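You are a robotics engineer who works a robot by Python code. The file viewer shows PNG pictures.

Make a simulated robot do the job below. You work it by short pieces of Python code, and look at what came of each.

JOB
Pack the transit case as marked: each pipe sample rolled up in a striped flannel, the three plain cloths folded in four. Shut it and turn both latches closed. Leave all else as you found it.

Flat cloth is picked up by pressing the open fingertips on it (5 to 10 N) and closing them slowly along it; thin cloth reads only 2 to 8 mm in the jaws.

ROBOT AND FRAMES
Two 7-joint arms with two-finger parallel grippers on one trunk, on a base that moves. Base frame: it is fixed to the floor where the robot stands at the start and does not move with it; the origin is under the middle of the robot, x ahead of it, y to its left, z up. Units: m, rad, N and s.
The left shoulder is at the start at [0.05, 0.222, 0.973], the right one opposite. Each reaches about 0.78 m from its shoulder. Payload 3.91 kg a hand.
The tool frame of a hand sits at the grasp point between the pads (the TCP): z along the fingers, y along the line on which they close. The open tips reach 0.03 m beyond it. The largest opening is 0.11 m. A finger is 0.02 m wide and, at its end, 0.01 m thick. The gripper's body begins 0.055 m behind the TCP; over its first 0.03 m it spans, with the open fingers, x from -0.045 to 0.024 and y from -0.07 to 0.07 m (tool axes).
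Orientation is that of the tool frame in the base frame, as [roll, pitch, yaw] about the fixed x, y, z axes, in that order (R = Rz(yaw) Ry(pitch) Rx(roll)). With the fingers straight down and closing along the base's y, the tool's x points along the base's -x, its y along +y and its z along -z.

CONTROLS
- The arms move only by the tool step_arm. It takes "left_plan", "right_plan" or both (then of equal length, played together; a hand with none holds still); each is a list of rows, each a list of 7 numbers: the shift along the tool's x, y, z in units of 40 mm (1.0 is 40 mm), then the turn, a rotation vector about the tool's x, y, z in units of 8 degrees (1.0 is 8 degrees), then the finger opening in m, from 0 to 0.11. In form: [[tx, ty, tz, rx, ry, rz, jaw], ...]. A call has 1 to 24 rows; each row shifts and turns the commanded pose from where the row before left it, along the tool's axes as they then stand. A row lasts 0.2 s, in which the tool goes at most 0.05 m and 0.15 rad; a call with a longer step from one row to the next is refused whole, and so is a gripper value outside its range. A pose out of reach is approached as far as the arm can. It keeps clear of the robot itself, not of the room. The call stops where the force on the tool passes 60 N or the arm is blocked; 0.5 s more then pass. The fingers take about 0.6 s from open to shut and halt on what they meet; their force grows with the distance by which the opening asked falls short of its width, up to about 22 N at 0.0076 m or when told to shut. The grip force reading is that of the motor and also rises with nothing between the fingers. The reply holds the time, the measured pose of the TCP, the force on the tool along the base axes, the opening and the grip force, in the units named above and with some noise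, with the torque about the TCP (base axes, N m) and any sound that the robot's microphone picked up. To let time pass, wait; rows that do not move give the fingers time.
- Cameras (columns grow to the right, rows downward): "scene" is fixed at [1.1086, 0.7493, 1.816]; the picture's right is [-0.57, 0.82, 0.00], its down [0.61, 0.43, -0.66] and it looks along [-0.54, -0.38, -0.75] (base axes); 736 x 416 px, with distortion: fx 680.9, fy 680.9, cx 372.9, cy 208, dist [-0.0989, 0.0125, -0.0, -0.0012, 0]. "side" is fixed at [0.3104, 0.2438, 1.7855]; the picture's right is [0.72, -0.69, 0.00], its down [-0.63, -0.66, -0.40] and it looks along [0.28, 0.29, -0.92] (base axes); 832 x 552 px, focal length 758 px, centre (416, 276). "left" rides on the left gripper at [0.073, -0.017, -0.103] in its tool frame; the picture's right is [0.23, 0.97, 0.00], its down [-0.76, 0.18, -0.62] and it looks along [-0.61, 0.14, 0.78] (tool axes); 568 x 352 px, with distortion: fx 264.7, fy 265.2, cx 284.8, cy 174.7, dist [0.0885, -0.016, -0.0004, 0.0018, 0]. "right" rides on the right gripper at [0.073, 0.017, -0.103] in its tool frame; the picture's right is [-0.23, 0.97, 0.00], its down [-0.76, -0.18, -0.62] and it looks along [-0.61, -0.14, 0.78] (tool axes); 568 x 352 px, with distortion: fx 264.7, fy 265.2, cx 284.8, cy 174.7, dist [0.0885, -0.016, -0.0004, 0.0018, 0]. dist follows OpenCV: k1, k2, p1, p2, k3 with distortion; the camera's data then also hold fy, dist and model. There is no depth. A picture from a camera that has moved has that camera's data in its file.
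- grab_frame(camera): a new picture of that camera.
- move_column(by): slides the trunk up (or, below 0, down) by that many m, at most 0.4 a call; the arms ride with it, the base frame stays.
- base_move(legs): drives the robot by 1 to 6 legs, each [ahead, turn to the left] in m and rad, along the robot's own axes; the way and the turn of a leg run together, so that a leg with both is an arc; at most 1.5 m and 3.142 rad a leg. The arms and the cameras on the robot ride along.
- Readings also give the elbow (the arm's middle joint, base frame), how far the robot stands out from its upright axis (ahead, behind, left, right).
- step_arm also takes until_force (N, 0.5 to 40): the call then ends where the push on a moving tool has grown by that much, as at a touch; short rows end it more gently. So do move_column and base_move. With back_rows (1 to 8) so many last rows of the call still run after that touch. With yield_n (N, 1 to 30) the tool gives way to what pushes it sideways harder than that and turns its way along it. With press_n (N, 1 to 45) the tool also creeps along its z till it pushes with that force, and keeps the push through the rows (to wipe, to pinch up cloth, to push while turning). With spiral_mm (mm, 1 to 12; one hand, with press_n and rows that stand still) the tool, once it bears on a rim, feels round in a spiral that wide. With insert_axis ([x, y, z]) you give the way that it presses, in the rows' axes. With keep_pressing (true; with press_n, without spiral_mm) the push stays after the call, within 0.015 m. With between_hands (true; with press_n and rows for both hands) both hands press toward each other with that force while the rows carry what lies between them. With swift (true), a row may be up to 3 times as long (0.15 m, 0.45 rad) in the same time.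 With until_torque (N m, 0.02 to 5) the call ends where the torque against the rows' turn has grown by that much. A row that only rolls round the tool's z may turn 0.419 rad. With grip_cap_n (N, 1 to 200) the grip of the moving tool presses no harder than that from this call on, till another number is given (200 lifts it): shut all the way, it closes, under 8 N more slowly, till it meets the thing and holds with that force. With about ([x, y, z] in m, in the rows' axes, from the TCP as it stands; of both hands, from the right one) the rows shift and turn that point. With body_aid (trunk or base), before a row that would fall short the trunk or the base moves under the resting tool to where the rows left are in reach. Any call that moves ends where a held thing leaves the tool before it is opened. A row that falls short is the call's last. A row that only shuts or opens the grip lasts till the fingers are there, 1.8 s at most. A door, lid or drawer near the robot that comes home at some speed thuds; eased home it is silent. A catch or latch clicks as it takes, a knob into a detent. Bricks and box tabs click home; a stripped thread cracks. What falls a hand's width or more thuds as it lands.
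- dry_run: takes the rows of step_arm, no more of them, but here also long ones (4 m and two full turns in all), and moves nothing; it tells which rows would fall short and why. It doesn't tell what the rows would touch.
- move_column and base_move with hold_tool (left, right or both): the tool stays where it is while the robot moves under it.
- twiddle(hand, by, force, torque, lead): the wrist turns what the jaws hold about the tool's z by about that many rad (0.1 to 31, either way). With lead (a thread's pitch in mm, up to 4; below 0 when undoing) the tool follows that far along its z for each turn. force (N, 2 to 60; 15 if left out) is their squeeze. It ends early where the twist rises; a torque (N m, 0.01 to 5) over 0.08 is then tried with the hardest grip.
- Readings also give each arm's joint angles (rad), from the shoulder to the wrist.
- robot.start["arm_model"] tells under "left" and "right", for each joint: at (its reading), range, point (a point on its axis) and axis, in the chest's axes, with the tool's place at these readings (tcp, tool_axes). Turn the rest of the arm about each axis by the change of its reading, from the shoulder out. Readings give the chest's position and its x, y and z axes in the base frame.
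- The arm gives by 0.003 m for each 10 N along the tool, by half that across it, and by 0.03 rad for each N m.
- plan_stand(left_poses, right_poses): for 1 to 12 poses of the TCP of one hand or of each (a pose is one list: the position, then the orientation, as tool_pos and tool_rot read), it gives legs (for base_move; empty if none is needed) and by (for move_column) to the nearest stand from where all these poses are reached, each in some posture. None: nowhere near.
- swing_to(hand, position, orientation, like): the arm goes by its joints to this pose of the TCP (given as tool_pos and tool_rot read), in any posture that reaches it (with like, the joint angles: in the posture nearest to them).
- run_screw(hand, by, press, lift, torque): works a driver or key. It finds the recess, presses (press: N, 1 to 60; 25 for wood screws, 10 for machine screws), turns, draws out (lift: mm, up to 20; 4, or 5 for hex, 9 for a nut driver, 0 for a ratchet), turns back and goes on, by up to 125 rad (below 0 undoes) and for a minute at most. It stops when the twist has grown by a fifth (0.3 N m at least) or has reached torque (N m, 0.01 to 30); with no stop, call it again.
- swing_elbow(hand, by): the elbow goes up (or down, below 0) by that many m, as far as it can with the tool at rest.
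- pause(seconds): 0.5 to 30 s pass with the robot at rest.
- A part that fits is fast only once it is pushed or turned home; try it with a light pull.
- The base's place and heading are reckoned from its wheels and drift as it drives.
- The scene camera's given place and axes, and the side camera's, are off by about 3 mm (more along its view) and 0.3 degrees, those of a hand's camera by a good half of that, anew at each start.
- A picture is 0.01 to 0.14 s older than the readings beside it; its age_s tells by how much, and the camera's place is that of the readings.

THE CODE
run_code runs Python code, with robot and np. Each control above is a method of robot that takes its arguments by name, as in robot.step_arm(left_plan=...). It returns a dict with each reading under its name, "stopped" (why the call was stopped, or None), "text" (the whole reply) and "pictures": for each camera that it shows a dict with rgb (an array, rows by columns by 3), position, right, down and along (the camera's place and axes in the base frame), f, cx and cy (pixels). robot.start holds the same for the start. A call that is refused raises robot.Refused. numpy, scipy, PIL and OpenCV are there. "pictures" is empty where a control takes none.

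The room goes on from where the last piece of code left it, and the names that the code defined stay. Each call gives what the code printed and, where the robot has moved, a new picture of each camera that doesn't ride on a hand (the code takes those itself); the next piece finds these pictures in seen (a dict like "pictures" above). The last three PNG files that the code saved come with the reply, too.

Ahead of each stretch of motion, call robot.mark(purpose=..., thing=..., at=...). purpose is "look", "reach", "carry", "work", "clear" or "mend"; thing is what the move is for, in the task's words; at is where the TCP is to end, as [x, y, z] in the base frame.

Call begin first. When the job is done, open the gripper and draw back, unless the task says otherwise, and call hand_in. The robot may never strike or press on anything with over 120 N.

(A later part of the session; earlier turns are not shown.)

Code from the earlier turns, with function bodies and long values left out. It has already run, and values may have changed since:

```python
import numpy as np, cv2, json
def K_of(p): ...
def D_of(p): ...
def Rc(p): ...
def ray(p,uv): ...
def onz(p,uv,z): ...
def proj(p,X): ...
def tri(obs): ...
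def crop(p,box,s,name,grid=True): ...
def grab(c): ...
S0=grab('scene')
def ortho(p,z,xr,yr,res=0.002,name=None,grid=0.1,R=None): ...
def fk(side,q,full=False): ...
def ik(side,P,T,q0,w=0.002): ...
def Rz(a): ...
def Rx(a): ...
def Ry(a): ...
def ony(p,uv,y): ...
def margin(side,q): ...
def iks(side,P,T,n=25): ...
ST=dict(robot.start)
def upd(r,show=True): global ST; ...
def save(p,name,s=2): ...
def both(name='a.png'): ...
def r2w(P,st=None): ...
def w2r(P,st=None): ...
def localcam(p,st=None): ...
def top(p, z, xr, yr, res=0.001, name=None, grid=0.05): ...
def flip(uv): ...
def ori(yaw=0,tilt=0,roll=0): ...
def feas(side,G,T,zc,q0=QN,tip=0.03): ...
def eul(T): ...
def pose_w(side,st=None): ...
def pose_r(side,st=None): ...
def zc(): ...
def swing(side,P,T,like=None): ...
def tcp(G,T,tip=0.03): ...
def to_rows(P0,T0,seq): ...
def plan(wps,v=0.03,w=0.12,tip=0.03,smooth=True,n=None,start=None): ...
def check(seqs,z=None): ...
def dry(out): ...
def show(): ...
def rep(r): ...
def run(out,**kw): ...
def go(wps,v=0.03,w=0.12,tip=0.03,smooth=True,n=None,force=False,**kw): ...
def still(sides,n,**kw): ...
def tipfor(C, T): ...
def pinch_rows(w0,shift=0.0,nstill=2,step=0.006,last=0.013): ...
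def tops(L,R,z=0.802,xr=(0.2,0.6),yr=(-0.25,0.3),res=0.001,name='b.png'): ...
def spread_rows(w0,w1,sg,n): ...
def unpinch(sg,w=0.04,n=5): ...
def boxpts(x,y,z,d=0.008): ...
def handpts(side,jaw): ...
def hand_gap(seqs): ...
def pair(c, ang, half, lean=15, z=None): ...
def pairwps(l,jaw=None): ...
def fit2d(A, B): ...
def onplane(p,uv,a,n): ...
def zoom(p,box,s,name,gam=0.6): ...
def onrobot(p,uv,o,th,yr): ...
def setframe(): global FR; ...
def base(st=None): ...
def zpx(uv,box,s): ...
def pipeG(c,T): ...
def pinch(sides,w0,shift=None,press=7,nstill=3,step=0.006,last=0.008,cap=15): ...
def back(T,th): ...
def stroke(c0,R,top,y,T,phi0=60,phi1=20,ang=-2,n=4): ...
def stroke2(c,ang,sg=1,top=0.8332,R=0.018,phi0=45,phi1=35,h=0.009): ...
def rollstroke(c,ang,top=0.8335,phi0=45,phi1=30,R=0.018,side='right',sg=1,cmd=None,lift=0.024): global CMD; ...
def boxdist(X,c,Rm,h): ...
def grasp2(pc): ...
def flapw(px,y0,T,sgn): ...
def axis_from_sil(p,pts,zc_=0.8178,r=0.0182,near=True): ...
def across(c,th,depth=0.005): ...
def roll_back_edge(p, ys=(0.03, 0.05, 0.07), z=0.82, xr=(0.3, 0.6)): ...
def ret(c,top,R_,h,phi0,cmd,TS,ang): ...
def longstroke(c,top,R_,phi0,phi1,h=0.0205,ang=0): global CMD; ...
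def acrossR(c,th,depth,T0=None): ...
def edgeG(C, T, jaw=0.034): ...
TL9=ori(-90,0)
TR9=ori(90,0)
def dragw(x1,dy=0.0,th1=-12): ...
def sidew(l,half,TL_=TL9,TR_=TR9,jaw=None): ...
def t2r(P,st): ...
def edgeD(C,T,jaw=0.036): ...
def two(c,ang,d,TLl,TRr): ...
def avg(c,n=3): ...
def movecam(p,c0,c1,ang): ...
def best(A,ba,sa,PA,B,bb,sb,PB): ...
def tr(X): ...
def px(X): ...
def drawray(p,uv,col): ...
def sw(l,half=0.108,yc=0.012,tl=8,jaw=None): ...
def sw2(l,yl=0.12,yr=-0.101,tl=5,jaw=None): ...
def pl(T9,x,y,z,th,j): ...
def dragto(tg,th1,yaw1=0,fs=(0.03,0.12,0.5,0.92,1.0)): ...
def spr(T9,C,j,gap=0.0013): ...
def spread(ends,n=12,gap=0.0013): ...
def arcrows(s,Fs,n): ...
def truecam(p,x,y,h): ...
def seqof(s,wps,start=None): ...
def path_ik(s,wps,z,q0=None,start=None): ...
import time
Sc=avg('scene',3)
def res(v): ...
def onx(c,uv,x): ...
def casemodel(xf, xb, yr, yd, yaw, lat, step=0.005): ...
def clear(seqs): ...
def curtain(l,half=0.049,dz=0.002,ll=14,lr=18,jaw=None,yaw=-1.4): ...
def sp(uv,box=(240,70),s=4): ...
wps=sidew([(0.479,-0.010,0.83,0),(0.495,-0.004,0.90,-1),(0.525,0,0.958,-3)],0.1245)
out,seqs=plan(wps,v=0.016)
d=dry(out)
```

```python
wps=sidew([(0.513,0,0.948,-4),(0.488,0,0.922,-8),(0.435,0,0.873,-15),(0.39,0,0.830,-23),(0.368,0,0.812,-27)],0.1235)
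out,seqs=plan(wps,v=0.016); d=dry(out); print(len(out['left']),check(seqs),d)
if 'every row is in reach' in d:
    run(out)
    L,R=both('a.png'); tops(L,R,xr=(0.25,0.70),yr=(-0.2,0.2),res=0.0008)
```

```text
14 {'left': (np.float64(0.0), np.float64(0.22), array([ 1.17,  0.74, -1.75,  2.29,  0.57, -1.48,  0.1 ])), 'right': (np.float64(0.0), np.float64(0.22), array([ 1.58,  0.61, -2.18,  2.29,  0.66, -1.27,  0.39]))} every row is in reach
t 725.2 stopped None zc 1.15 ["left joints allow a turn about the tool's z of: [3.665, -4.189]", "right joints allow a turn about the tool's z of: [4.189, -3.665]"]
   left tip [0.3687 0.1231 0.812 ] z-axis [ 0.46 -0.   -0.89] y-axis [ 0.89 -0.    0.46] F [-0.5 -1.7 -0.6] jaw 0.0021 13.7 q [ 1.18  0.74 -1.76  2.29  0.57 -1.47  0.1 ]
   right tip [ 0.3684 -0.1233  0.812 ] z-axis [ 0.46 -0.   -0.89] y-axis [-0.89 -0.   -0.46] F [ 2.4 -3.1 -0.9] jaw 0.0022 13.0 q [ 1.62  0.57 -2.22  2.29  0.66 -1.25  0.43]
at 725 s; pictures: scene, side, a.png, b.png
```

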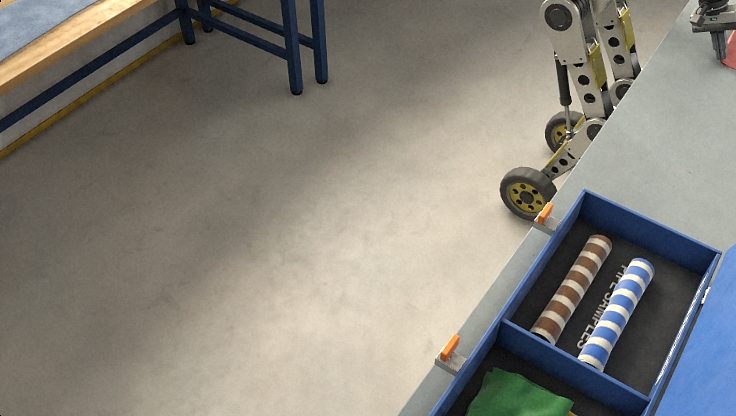

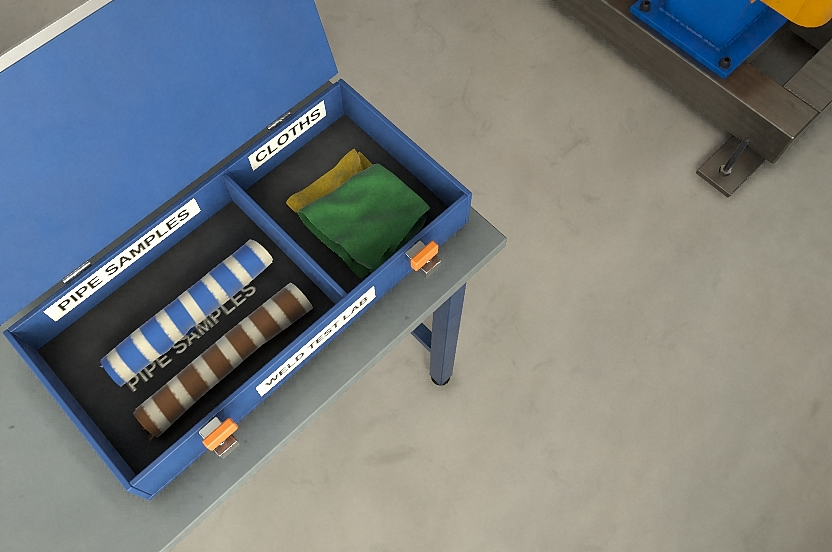

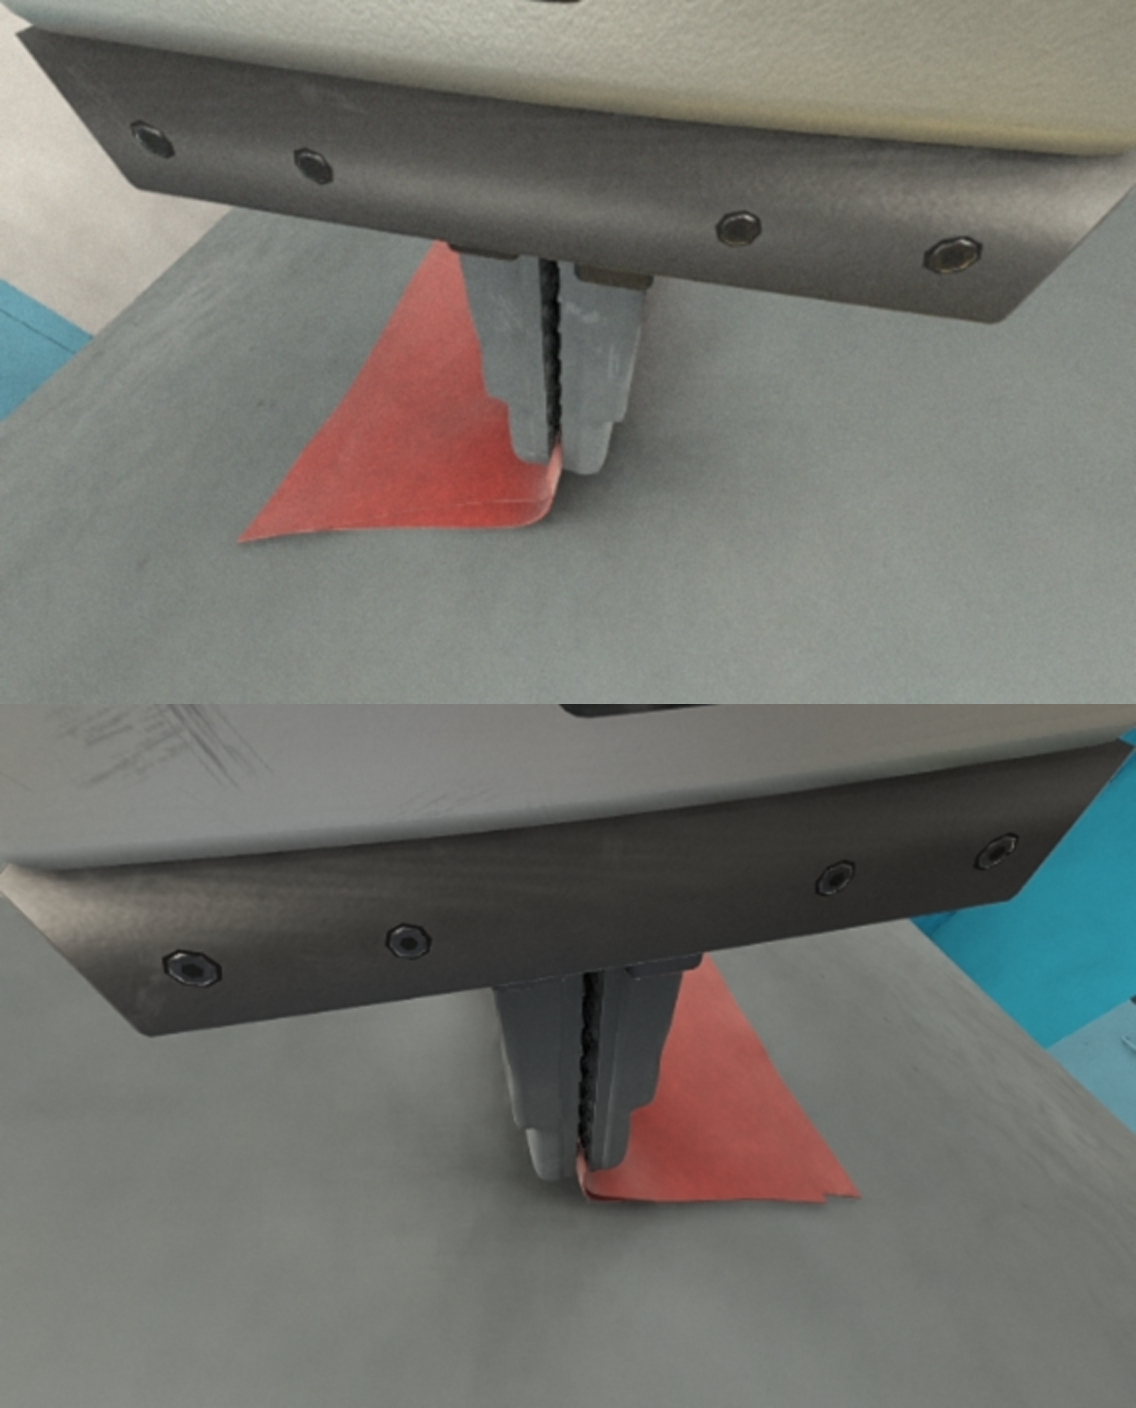

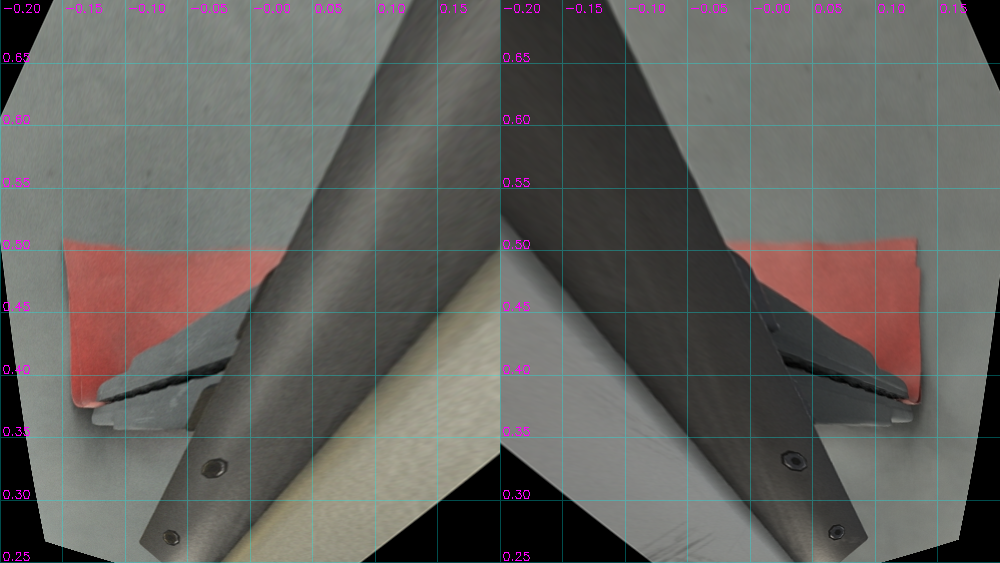

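```python
go(sidew([(0.368,0,0.811,-22)],0.1235,jaw=0.02),n=2,grip_cap_n=200)
if min(ST['left_opening'],ST['right_opening'])>0.012:
    w1=sidew([(0.364,0,0.808,-8),(0.340,0,0.8065,-3),(0.335,0,0.835,0)],0.1235,jaw=0.02)
    go(w1,v=0.012,w=0.08)
    w2=pairwps([((0.38,0,0.865),115,0.105,5),((0.415,0.003,0.862),150,0.078,9),((0.434,0.005,0.835),180,0.062,11)],0.04)
    out,seqs=plan(w2,v=0.025,w=0.11); d=dry(out); print(len(out['left']),check(seqs),hand_gap(seqs),d)
    if 'every row is in reach' in d and hand_gap(seqs).min()>0.015:
        robot.mark(purpose='reach',thing='red cloth',at=r2w([0.372,0.005,0.832]).tolist())
        run(out)
    L,R=both('a.png'); tops(L,R,xr=(0.30,0.56),yr=(-0.18,0.18),res=0.0006)
```

```text
t 726.0 stopped None zc 1.15 ["left joints allow a turn about the tool's z of: [3.665, -4.189]", "right joints allow a turn about the tool's z of: [4.189, -3.665]"]
   left tip [0.3682 0.1237 0.8107] z-axis [ 0.38 -0.   -0.93] y-axis [ 0.93 -0.    0.38] F [-2.4 -0.9 -0.7] jaw 0.0202 0.1 q [ 1.2   0.74 -1.73  2.25  0.7  -1.44  0.04]
   right tip [ 0.3687 -0.1242  0.8108] z-axis [ 0.37  0.   -0.93] y-axis [-0.93 -0.   -0.37] F [ 2.6 -1.3 -1.4] jaw 0.0202 0.0 q [ 1.65  0.59 -2.21  2.25  0.81 -1.17  0.33]
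t 728.0 stopped None zc 1.15 ["left joints allow a turn about the tool's z of: [2.967, -3.316]", "right joints allow a turn about the tool's z of: [3.142, -2.967]"]
   left tip [0.3345 0.1235 0.8345] z-axis [ 0.  0. -1.] y-axis [1. 0. 0.] F [-0.1  0.3 -2.5] jaw 0.0202 0.1 q [ 1.28  0.72 -1.61  2.14  1.26 -1.5  -0.13]
   right tip [ 0.3343 -0.1239  0.8345] z-axis [ 0. -0. -1.] y-axis [-1.  0. -0.] F [ 0.6 -0.7 -0.8] jaw 0.0202 0.1 q [ 1.74  0.61 -2.12  2.15  1.44 -1.12 -0.04]
15 {'left': (np.float64(0.0), np.float64(0.33), array([ 1.15,  0.31, -1.49,  1.92,  0.98, -1.66,  1.57])), 'right': (np.float64(0.0), np.float64(0.39), array([ 1.5 , -0.02, -1.85,  0.87,  1.84, -1.44, -2.29]))} [0.117 0.113 0.11  0.107 0.102 0.094 0.087 0.081 0.075 0.07  0.064 0.059 0.055 0.051 0.046] every row is in reach
t 731.5 stopped None zc 1.149 ["left joints allow a turn about the tool's z of: [4.712, -1.745]", "right joints allow a turn about the tool's z of: [5.411, -0.698]"]
   left tip [0.3723 0.005  0.835 ] z-axis [ 0.19  0.   -0.98] y-axis [-0.  1.  0.] F [-2.7 -0.3  1. ] jaw 0.039 0.1 q [ 1.16  0.31 -1.5   1.92  1.   -1.65  1.58]
   right tip [0.4965 0.0055 0.8344] z-axis [-0.19  0.   -0.98] y-axis [ 0. -1. -0.] F [ 1.7 -1.9 -0.5] jaw 0.039 0.1 q [ 1.49 -0.02 -1.84  0.87  1.83 -1.44 -2.29]
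at 731 s; pictures: scene, side, a.png, b.png
```

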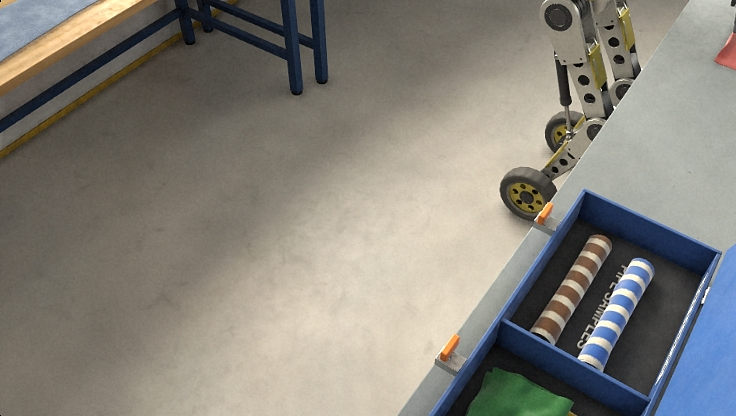

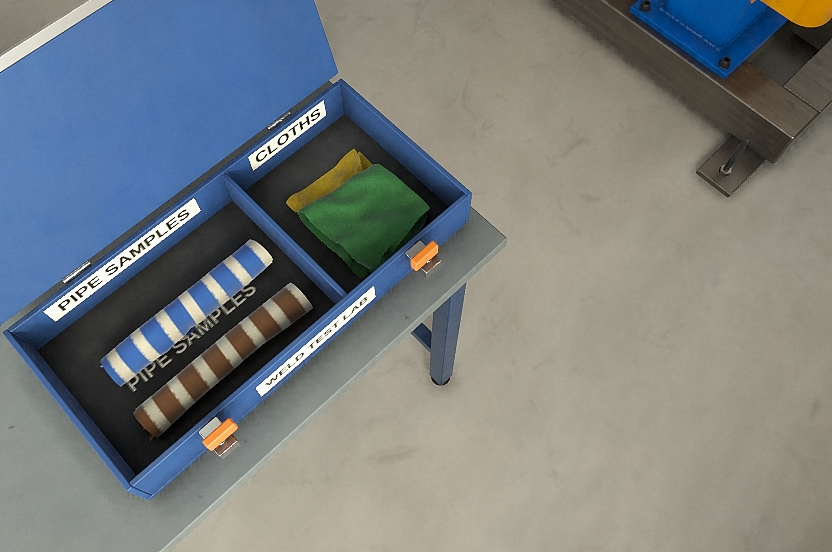

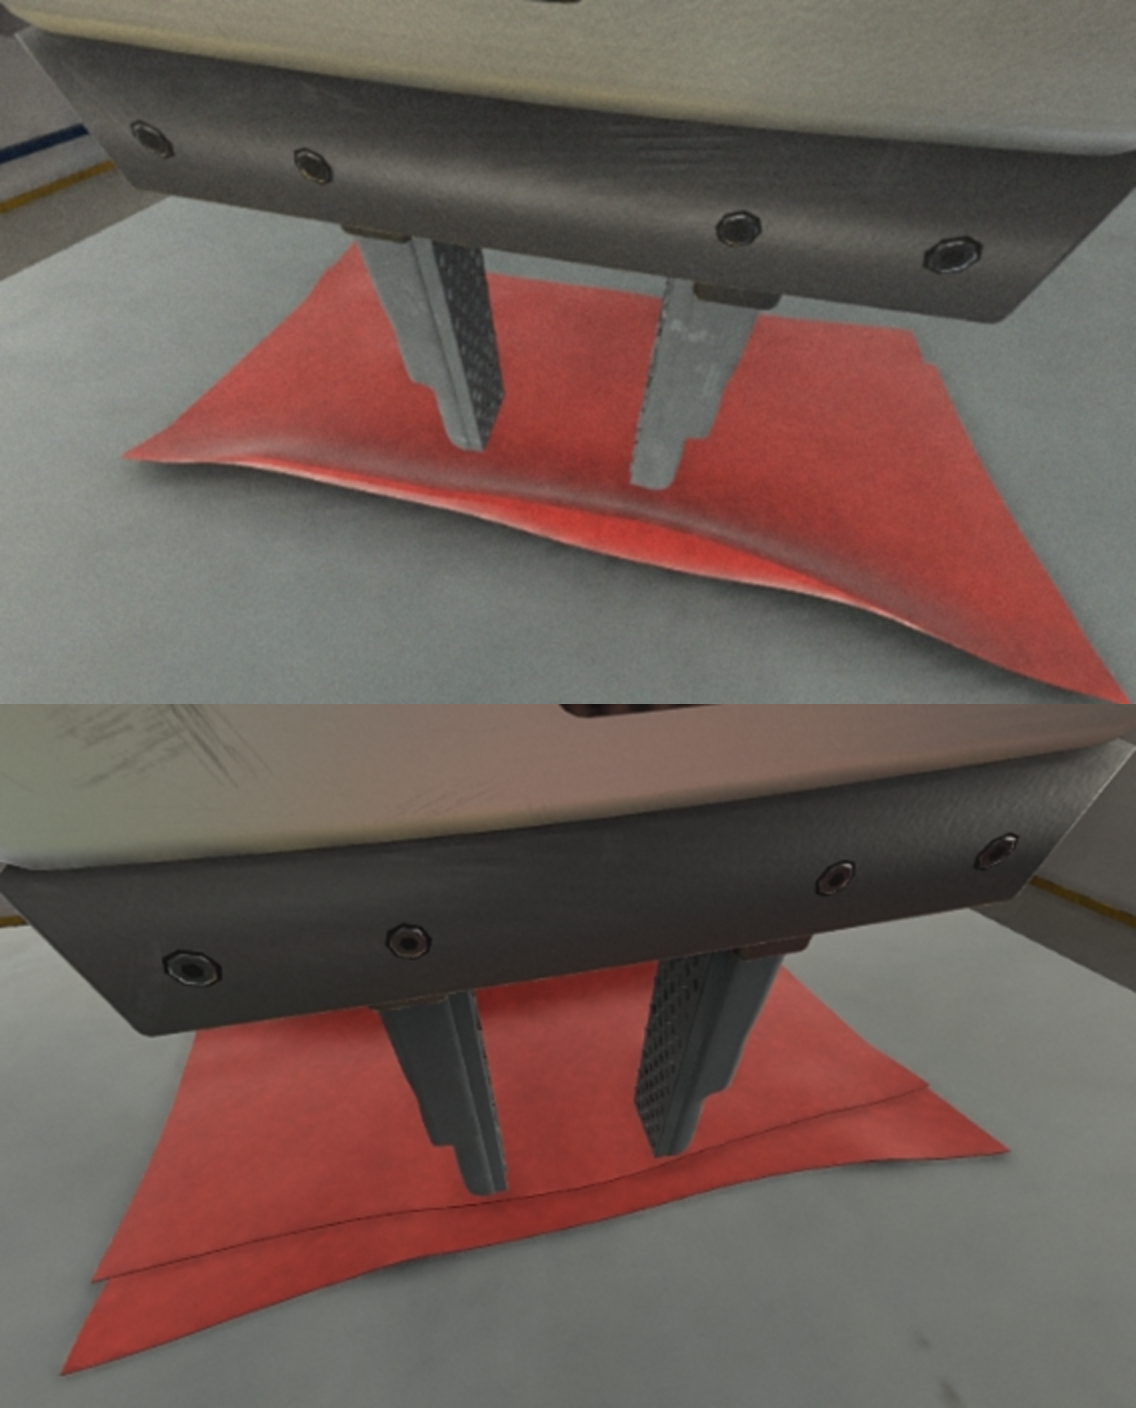

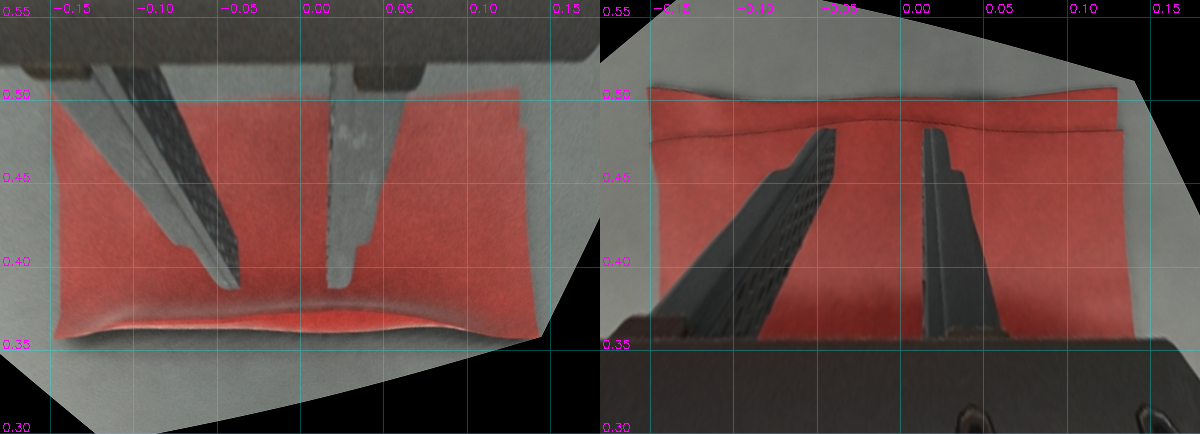

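```python
w=pairwps([((0.431,0.0055,0.8065),183.5,0.055,11)],0.044)
out,seqs=plan(w,v=0.008); print(hand_gap(seqs),w['left'][0][0],w['right'][0][0])
run(out)
pinch(['left','right'],0.044,press=7)
L,R=both('a.png')
```

```text
[0.043 0.039 0.036 0.032] [0.3761 0.0021 0.8065] [0.4859 0.0089 0.8065]
t 732.8 stopped None zc 1.151 ["left joints allow a turn about the tool's z of: [4.887, -1.92]", "right joints allow a turn about the tool's z of: [5.411, -0.698]"]
   left tip [0.3762 0.0023 0.8069] z-axis [ 0.2   0.01 -0.98] y-axis [-0.06  1.   -0.  ] F [-1.4  0.   0.4] jaw 0.0421 0.0 q [ 1.11  0.29 -1.54  1.86  0.92 -1.61  1.61]
   right tip [0.4864 0.0086 0.8067] z-axis [-0.19 -0.01 -0.98] y-axis [ 0.06 -1.   -0.  ] F [ 0.6 -1.1  0.2] jaw 0.0451 0.0 q [ 1.45 -0.03 -1.88  0.88  1.82 -1.39 -2.33]
t 736.2 stopped None zc 1.151 ["left joints allow a turn about the tool's z of: [4.887, -2.094]", "right joints allow a turn about the tool's z of: [5.411, -0.698]"]
   left tip [0.3773 0.0019 0.8031] z-axis [ 0.2   0.01 -0.98] y-axis [-0.05  1.   -0.  ] F [-2.4 -0.5  6. ] jaw 0.0088 3.7 q [ 1.11  0.29 -1.54  1.85  0.92 -1.6   1.6 ]
   right tip [0.4846 0.0096 0.8028] z-axis [-0.19 -0.01 -0.98] y-axis [ 0.05 -1.    0.  ] F [ 2.4 -3.2  7. ] jaw 0.0075 2.6 q [ 1.44 -0.03 -1.88  0.88  1.81 -1.38 -2.31]
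t 737.6 stopped None zc 1.151 ["left joints allow a turn about the tool's z of: [4.887, -2.094]", "right joints allow a turn about the tool's z of: [5.411, -0.698]"]
   left tip [0.3768 0.0019 0.8032] z-axis [ 0.2   0.01 -0.98] y-axis [-0.05  1.    0.  ] F [-0.6 -0.   2.8] jaw 0.0019 12.2 q [ 1.11  0.28 -1.54  1.85  0.92 -1.6   1.6 ]
   right tip [0.4848 0.0097 0.8029] z-axis [-0.19 -0.01 -0.98] y-axis [ 0.06 -1.   -0.  ] F [ 1.4 -2.6  2.9] jaw 0.0043 13.3 q [ 1.44 -0.03 -1.87  0.88  1.81 -1.39 -2.32]
at 738 s; pictures: scene, side, a.png
```

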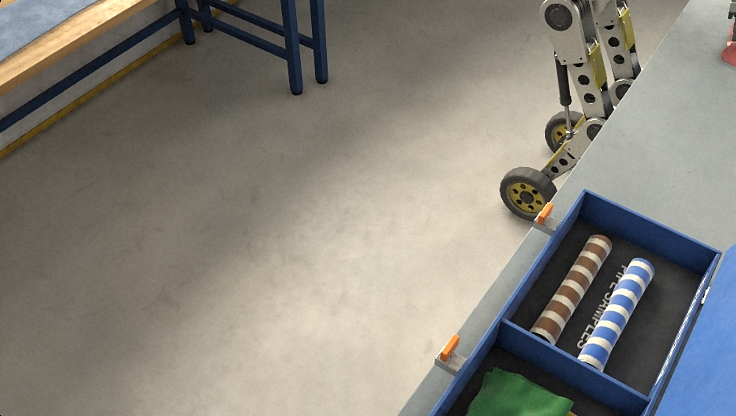

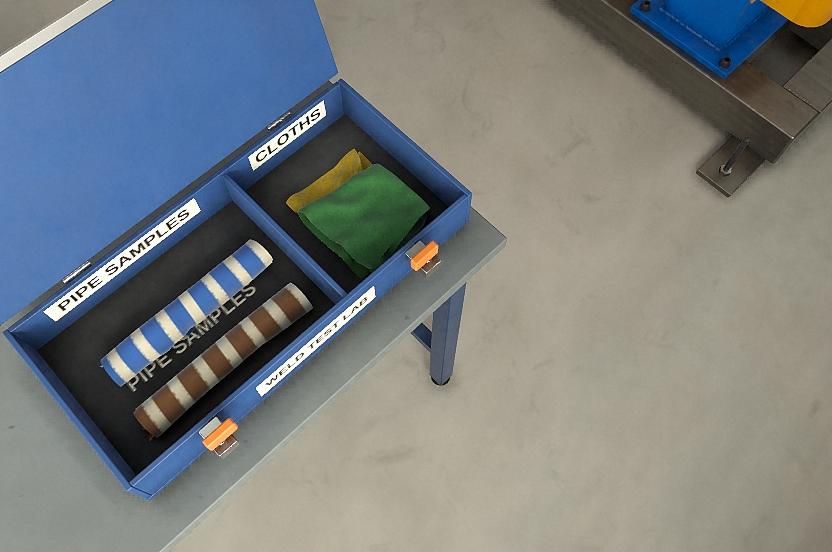

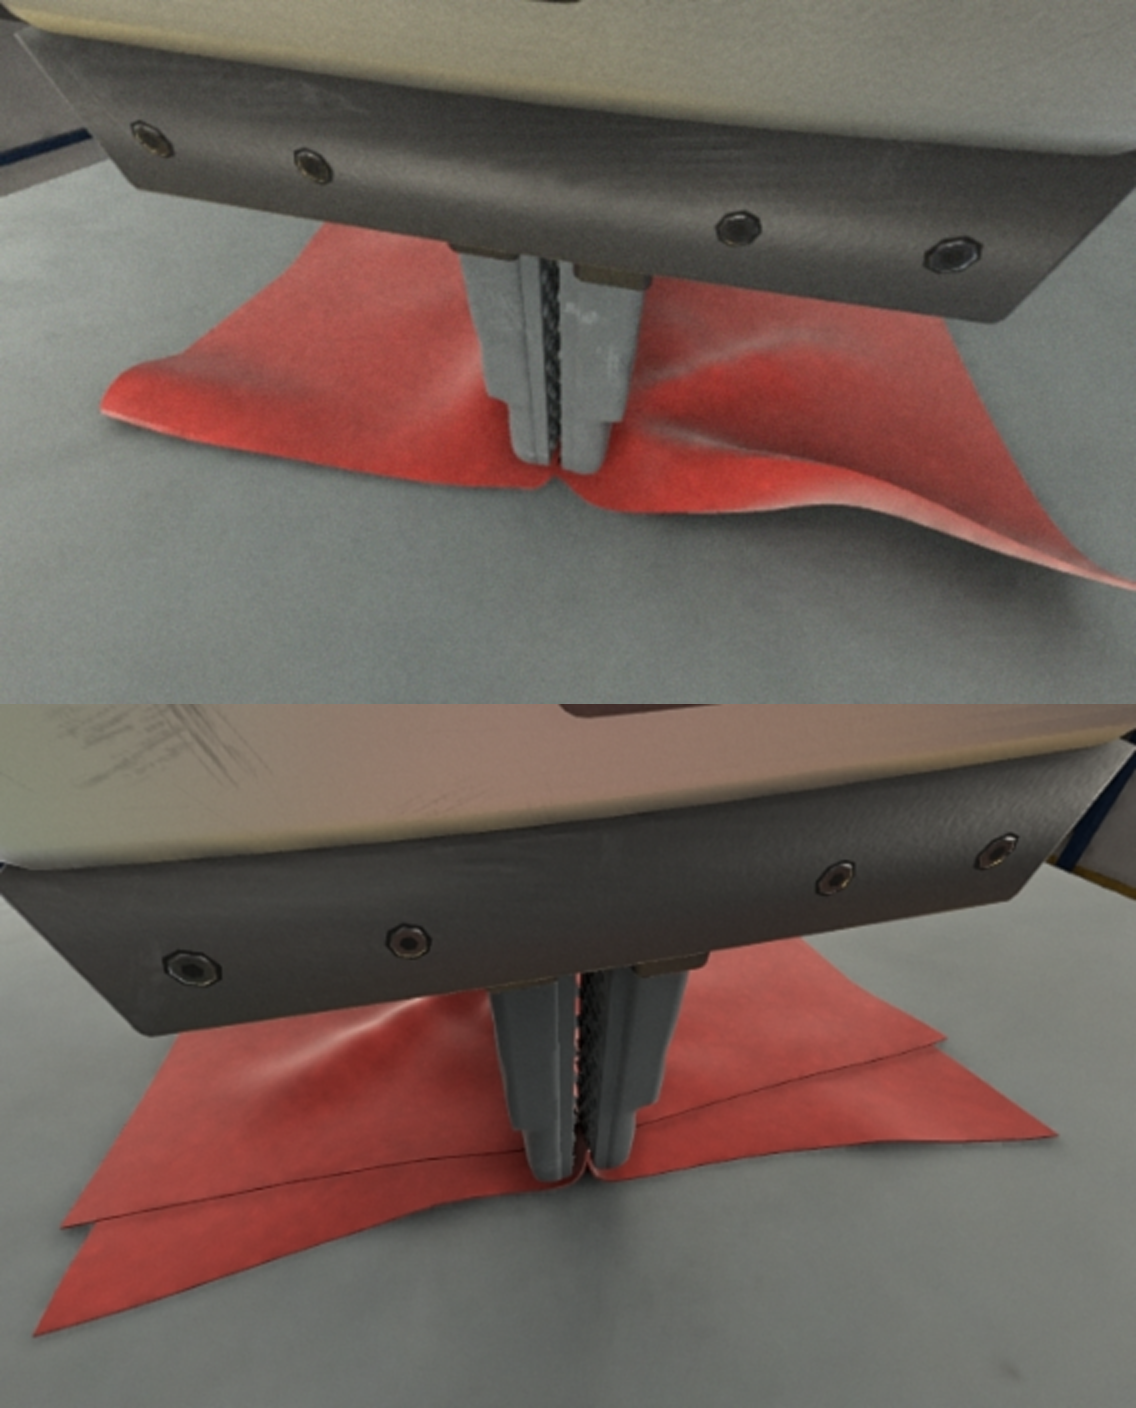

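```python
robot.mark(purpose='carry',thing='red cloth',at=[0.63,0.66,0.89])
go(pairwps([((0.431,0.0057,0.85),183.5,0.054,11)]),v=0.012)
L,R=both('a.png')
```

```text
t 738.8 stopped None zc 1.151 ["left joints allow a turn about the tool's z of: [4.712, -1.571]", "right joints allow a turn about the tool's z of: [5.411, -0.698]"]
   left tip [0.3774 0.0038 0.8491] z-axis [ 0.19  0.01 -0.98] y-axis [-0.06  1.   -0.  ] F [-0.6 -0.1 -1.5] jaw 0.0019 12.1 q [ 1.17  0.29 -1.46  1.91  1.01 -1.7   1.61]
   right tip [0.4849 0.0081 0.8481] z-axis [-0.19 -0.01 -0.98] y-axis [ 0.06 -1.    0.  ] F [ 3.3  0.1 -0.5] jaw 0.0042 13.1 q [ 1.52  0.01 -1.82  0.96  1.82 -1.46 -2.28]
at 739 s; pictures: scene, side, a.png
```

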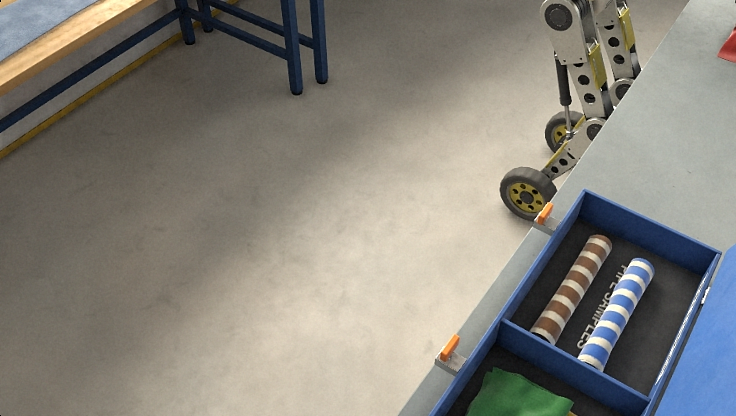

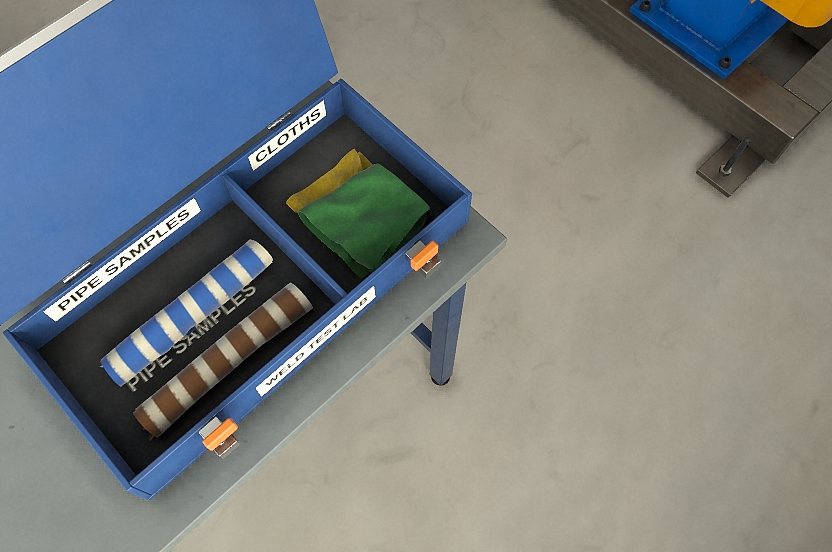

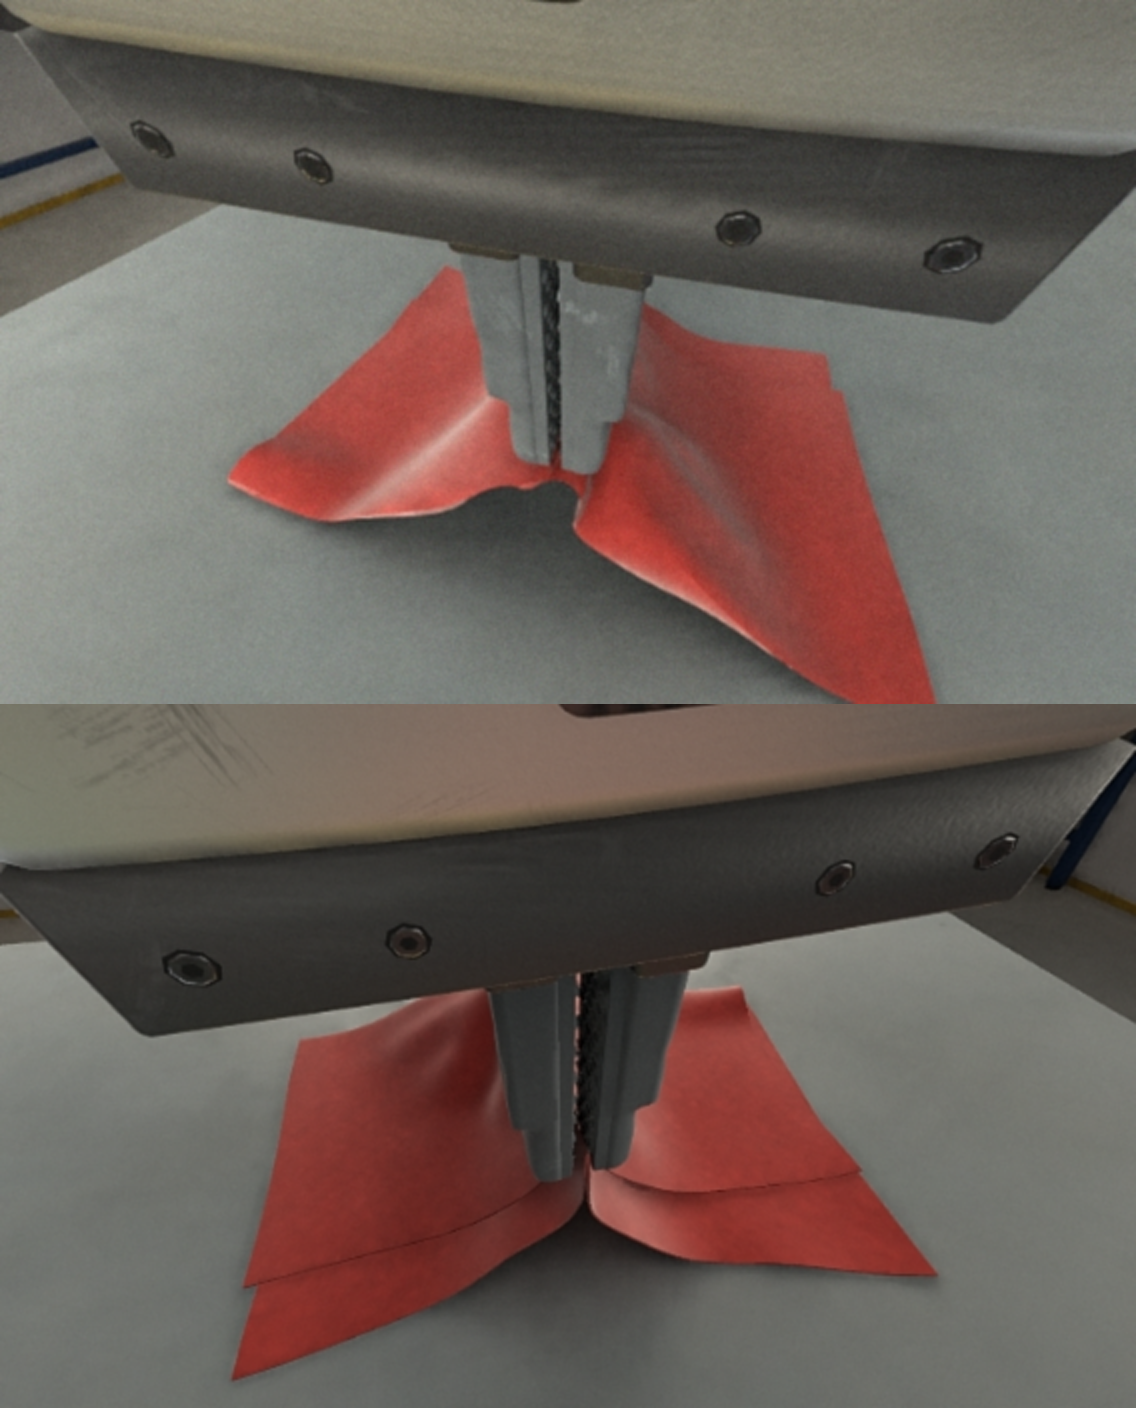

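```python
w=pairwps([((0.43,0.005,0.95),180,0.0535,12),((0.42,-0.02,1.0),135,0.0535,13),((0.42,-0.05,1.02),90,0.0535,13)])
out,seqs=plan(w,v=0.02,w=0.085); d=dry(out); print(len(out['left']),check(seqs),hand_gap(seqs).min(),[round(float(np.linalg.norm(a[0]+.03*a[1][:,2]-b[0]-.03*b[1][:,2])),3) for a,b in zip(seqs['left'],seqs['right'])],d)
if 'every row is in reach' in d:
    run(out); time.sleep(0.5)
    L,R=both('a.png')
```

```text
24 {'left': (np.float64(0.0), np.float64(0.15), array([ 1.44,  0.34, -1.13,  1.71,  1.55, -1.76, -0.23])), 'right': (np.float64(0.0), np.float64(0.39), array([ 1.98,  0.71, -1.81,  1.84,  1.99, -1.32, -0.49]))} 0.03 [0.108, 0.108, 0.108, 0.108, 0.107, 0.106, 0.105, 0.103, 0.102, 0.101, 0.102, 0.103, 0.105, 0.106, 0.107, 0.108, 0.108, 0.107, 0.107, 0.106, 0.106, 0.106, 0.106, 0.107] every row is in reach
t 744.0 stopped None zc 1.149 ["left joints allow a turn about the tool's z of: [2.618, -3.142]", "right joints allow a turn about the tool's z of: [3.84, -2.443]"]
   left tip [0.4211 0.0039 1.0195] z-axis [-0.   -0.23 -0.97] y-axis [ 1.    0.01 -0.01] F [-1.1 -0.2  0.1] jaw 0.0019 12.1 q [ 1.51  0.37 -1.21  1.7   1.61 -1.69 -0.23]
   right tip [ 0.4211 -0.1042  1.0201] z-axis [-0.    0.23 -0.97] y-axis [-1.   -0.01  0.  ] F [ 2.1 -2.3 -1.4] jaw 0.0042 12.3 q [ 2.01  0.7  -1.84  1.84  2.01 -1.31 -0.51]
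at 745 s; pictures: scene, side, a.png
```

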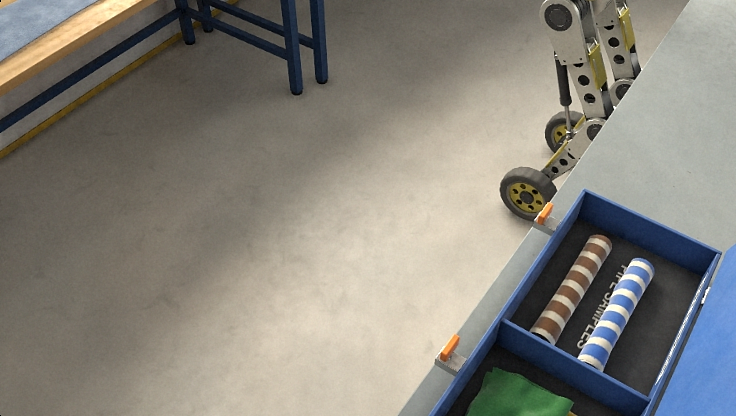

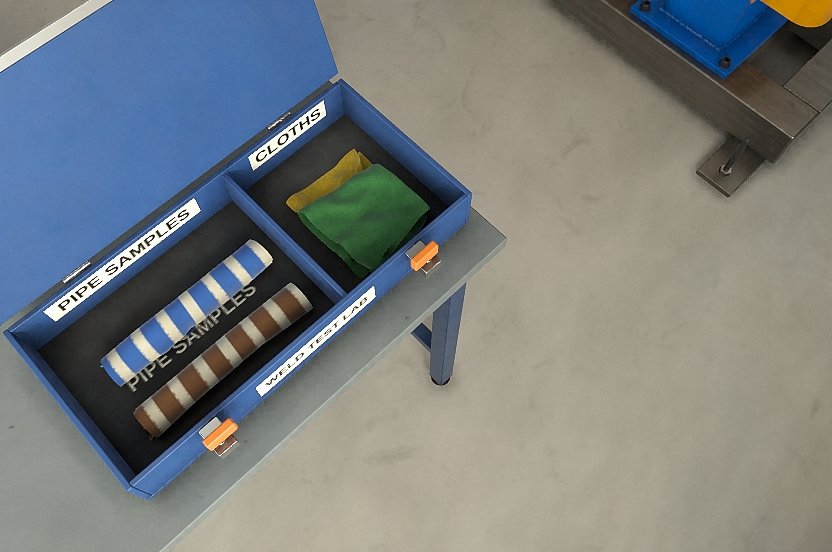

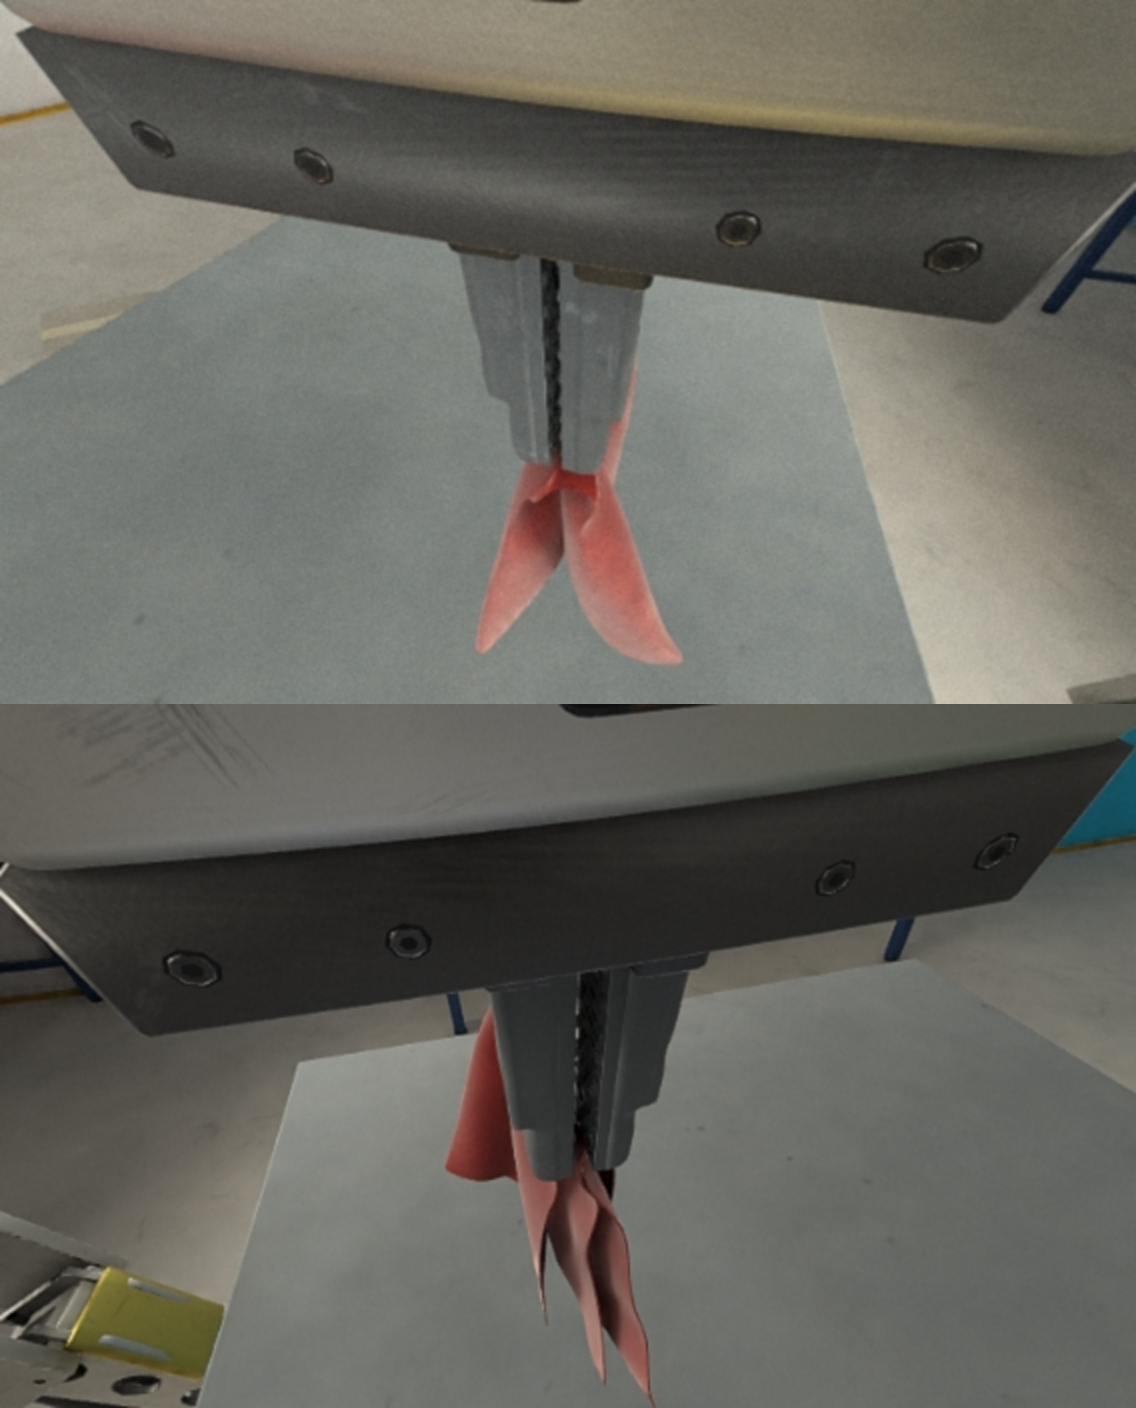

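```python
print(onz(S0 if isinstance(S0,dict) else Sc,(700,57),0.802))
r=robot.move_column(by=0.07); rep(r)
r=robot.base_move(legs=[[-0.14,0],[0,-1.730],[0.965,0],[0.417,1.725]]); upd(r); setframe(); show()
time.sleep(0.5); L,R=both('a.png')
```

```text
[-0.5411  0.6227  0.802 ]
t 746.2 stopped None zc 1.219 
   left tip [0.4206 0.0044 1.0885] z-axis [-0.   -0.23 -0.97] y-axis [ 1.    0.01 -0.01] F [-1.8 -0.8 -0.6] jaw 0.0019 12.4 q [ 1.52  0.38 -1.23  1.71  1.62 -1.67 -0.23]
   right tip [ 0.421  -0.104   1.0884] z-axis [-0.    0.23 -0.97] y-axis [-1.   -0.01  0.  ] F [ 1.  -3.4 -0.5] jaw 0.0042 12.8 q [ 2.01  0.7  -1.85  1.84  2.01 -1.3  -0.52]
t 760.7 stopped None base [0.5149, 0.4894, 1.676] chest z 1.2188
  left [0.459, 0.9067, 1.1182] [-3.138, 0.232, -3.028] F [-0.3, 0.2, 0.5] jaw 0.0019 11.8 q [1.517, 0.377, -1.227, 1.707, 1.625, -1.674, -0.232]
  right [0.5808, 0.92, 1.1192] [3.14, 0.227, 0.115] F [1.2, 1.0, -1.7] jaw 0.0037 12.5 q [2.012, 0.698, -1.843, 1.838, 2.012, -1.307, -0.515]
   ['cut short: leg 4']
   left tip [0.42   0.0049 1.089 ] z-axis [-0.   -0.23 -0.97] y-axis [ 1.    0.01 -0.  ] F [0.2 0.3 0.5] jaw 0.0019 11.8 q [ 1.52  0.38 -1.23  1.71  1.62 -1.67 -0.23]
   right tip [ 0.4202 -0.104   1.09  ] z-axis [-0.    0.23 -0.97] y-axis [-1.   -0.01  0.  ] F [ 0.9 -1.3 -1.7] jaw 0.0037 12.5 q [ 2.01  0.7  -1.84  1.84  2.01 -1.31 -0.52]
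at 761 s; pictures: scene, side, a.png
```

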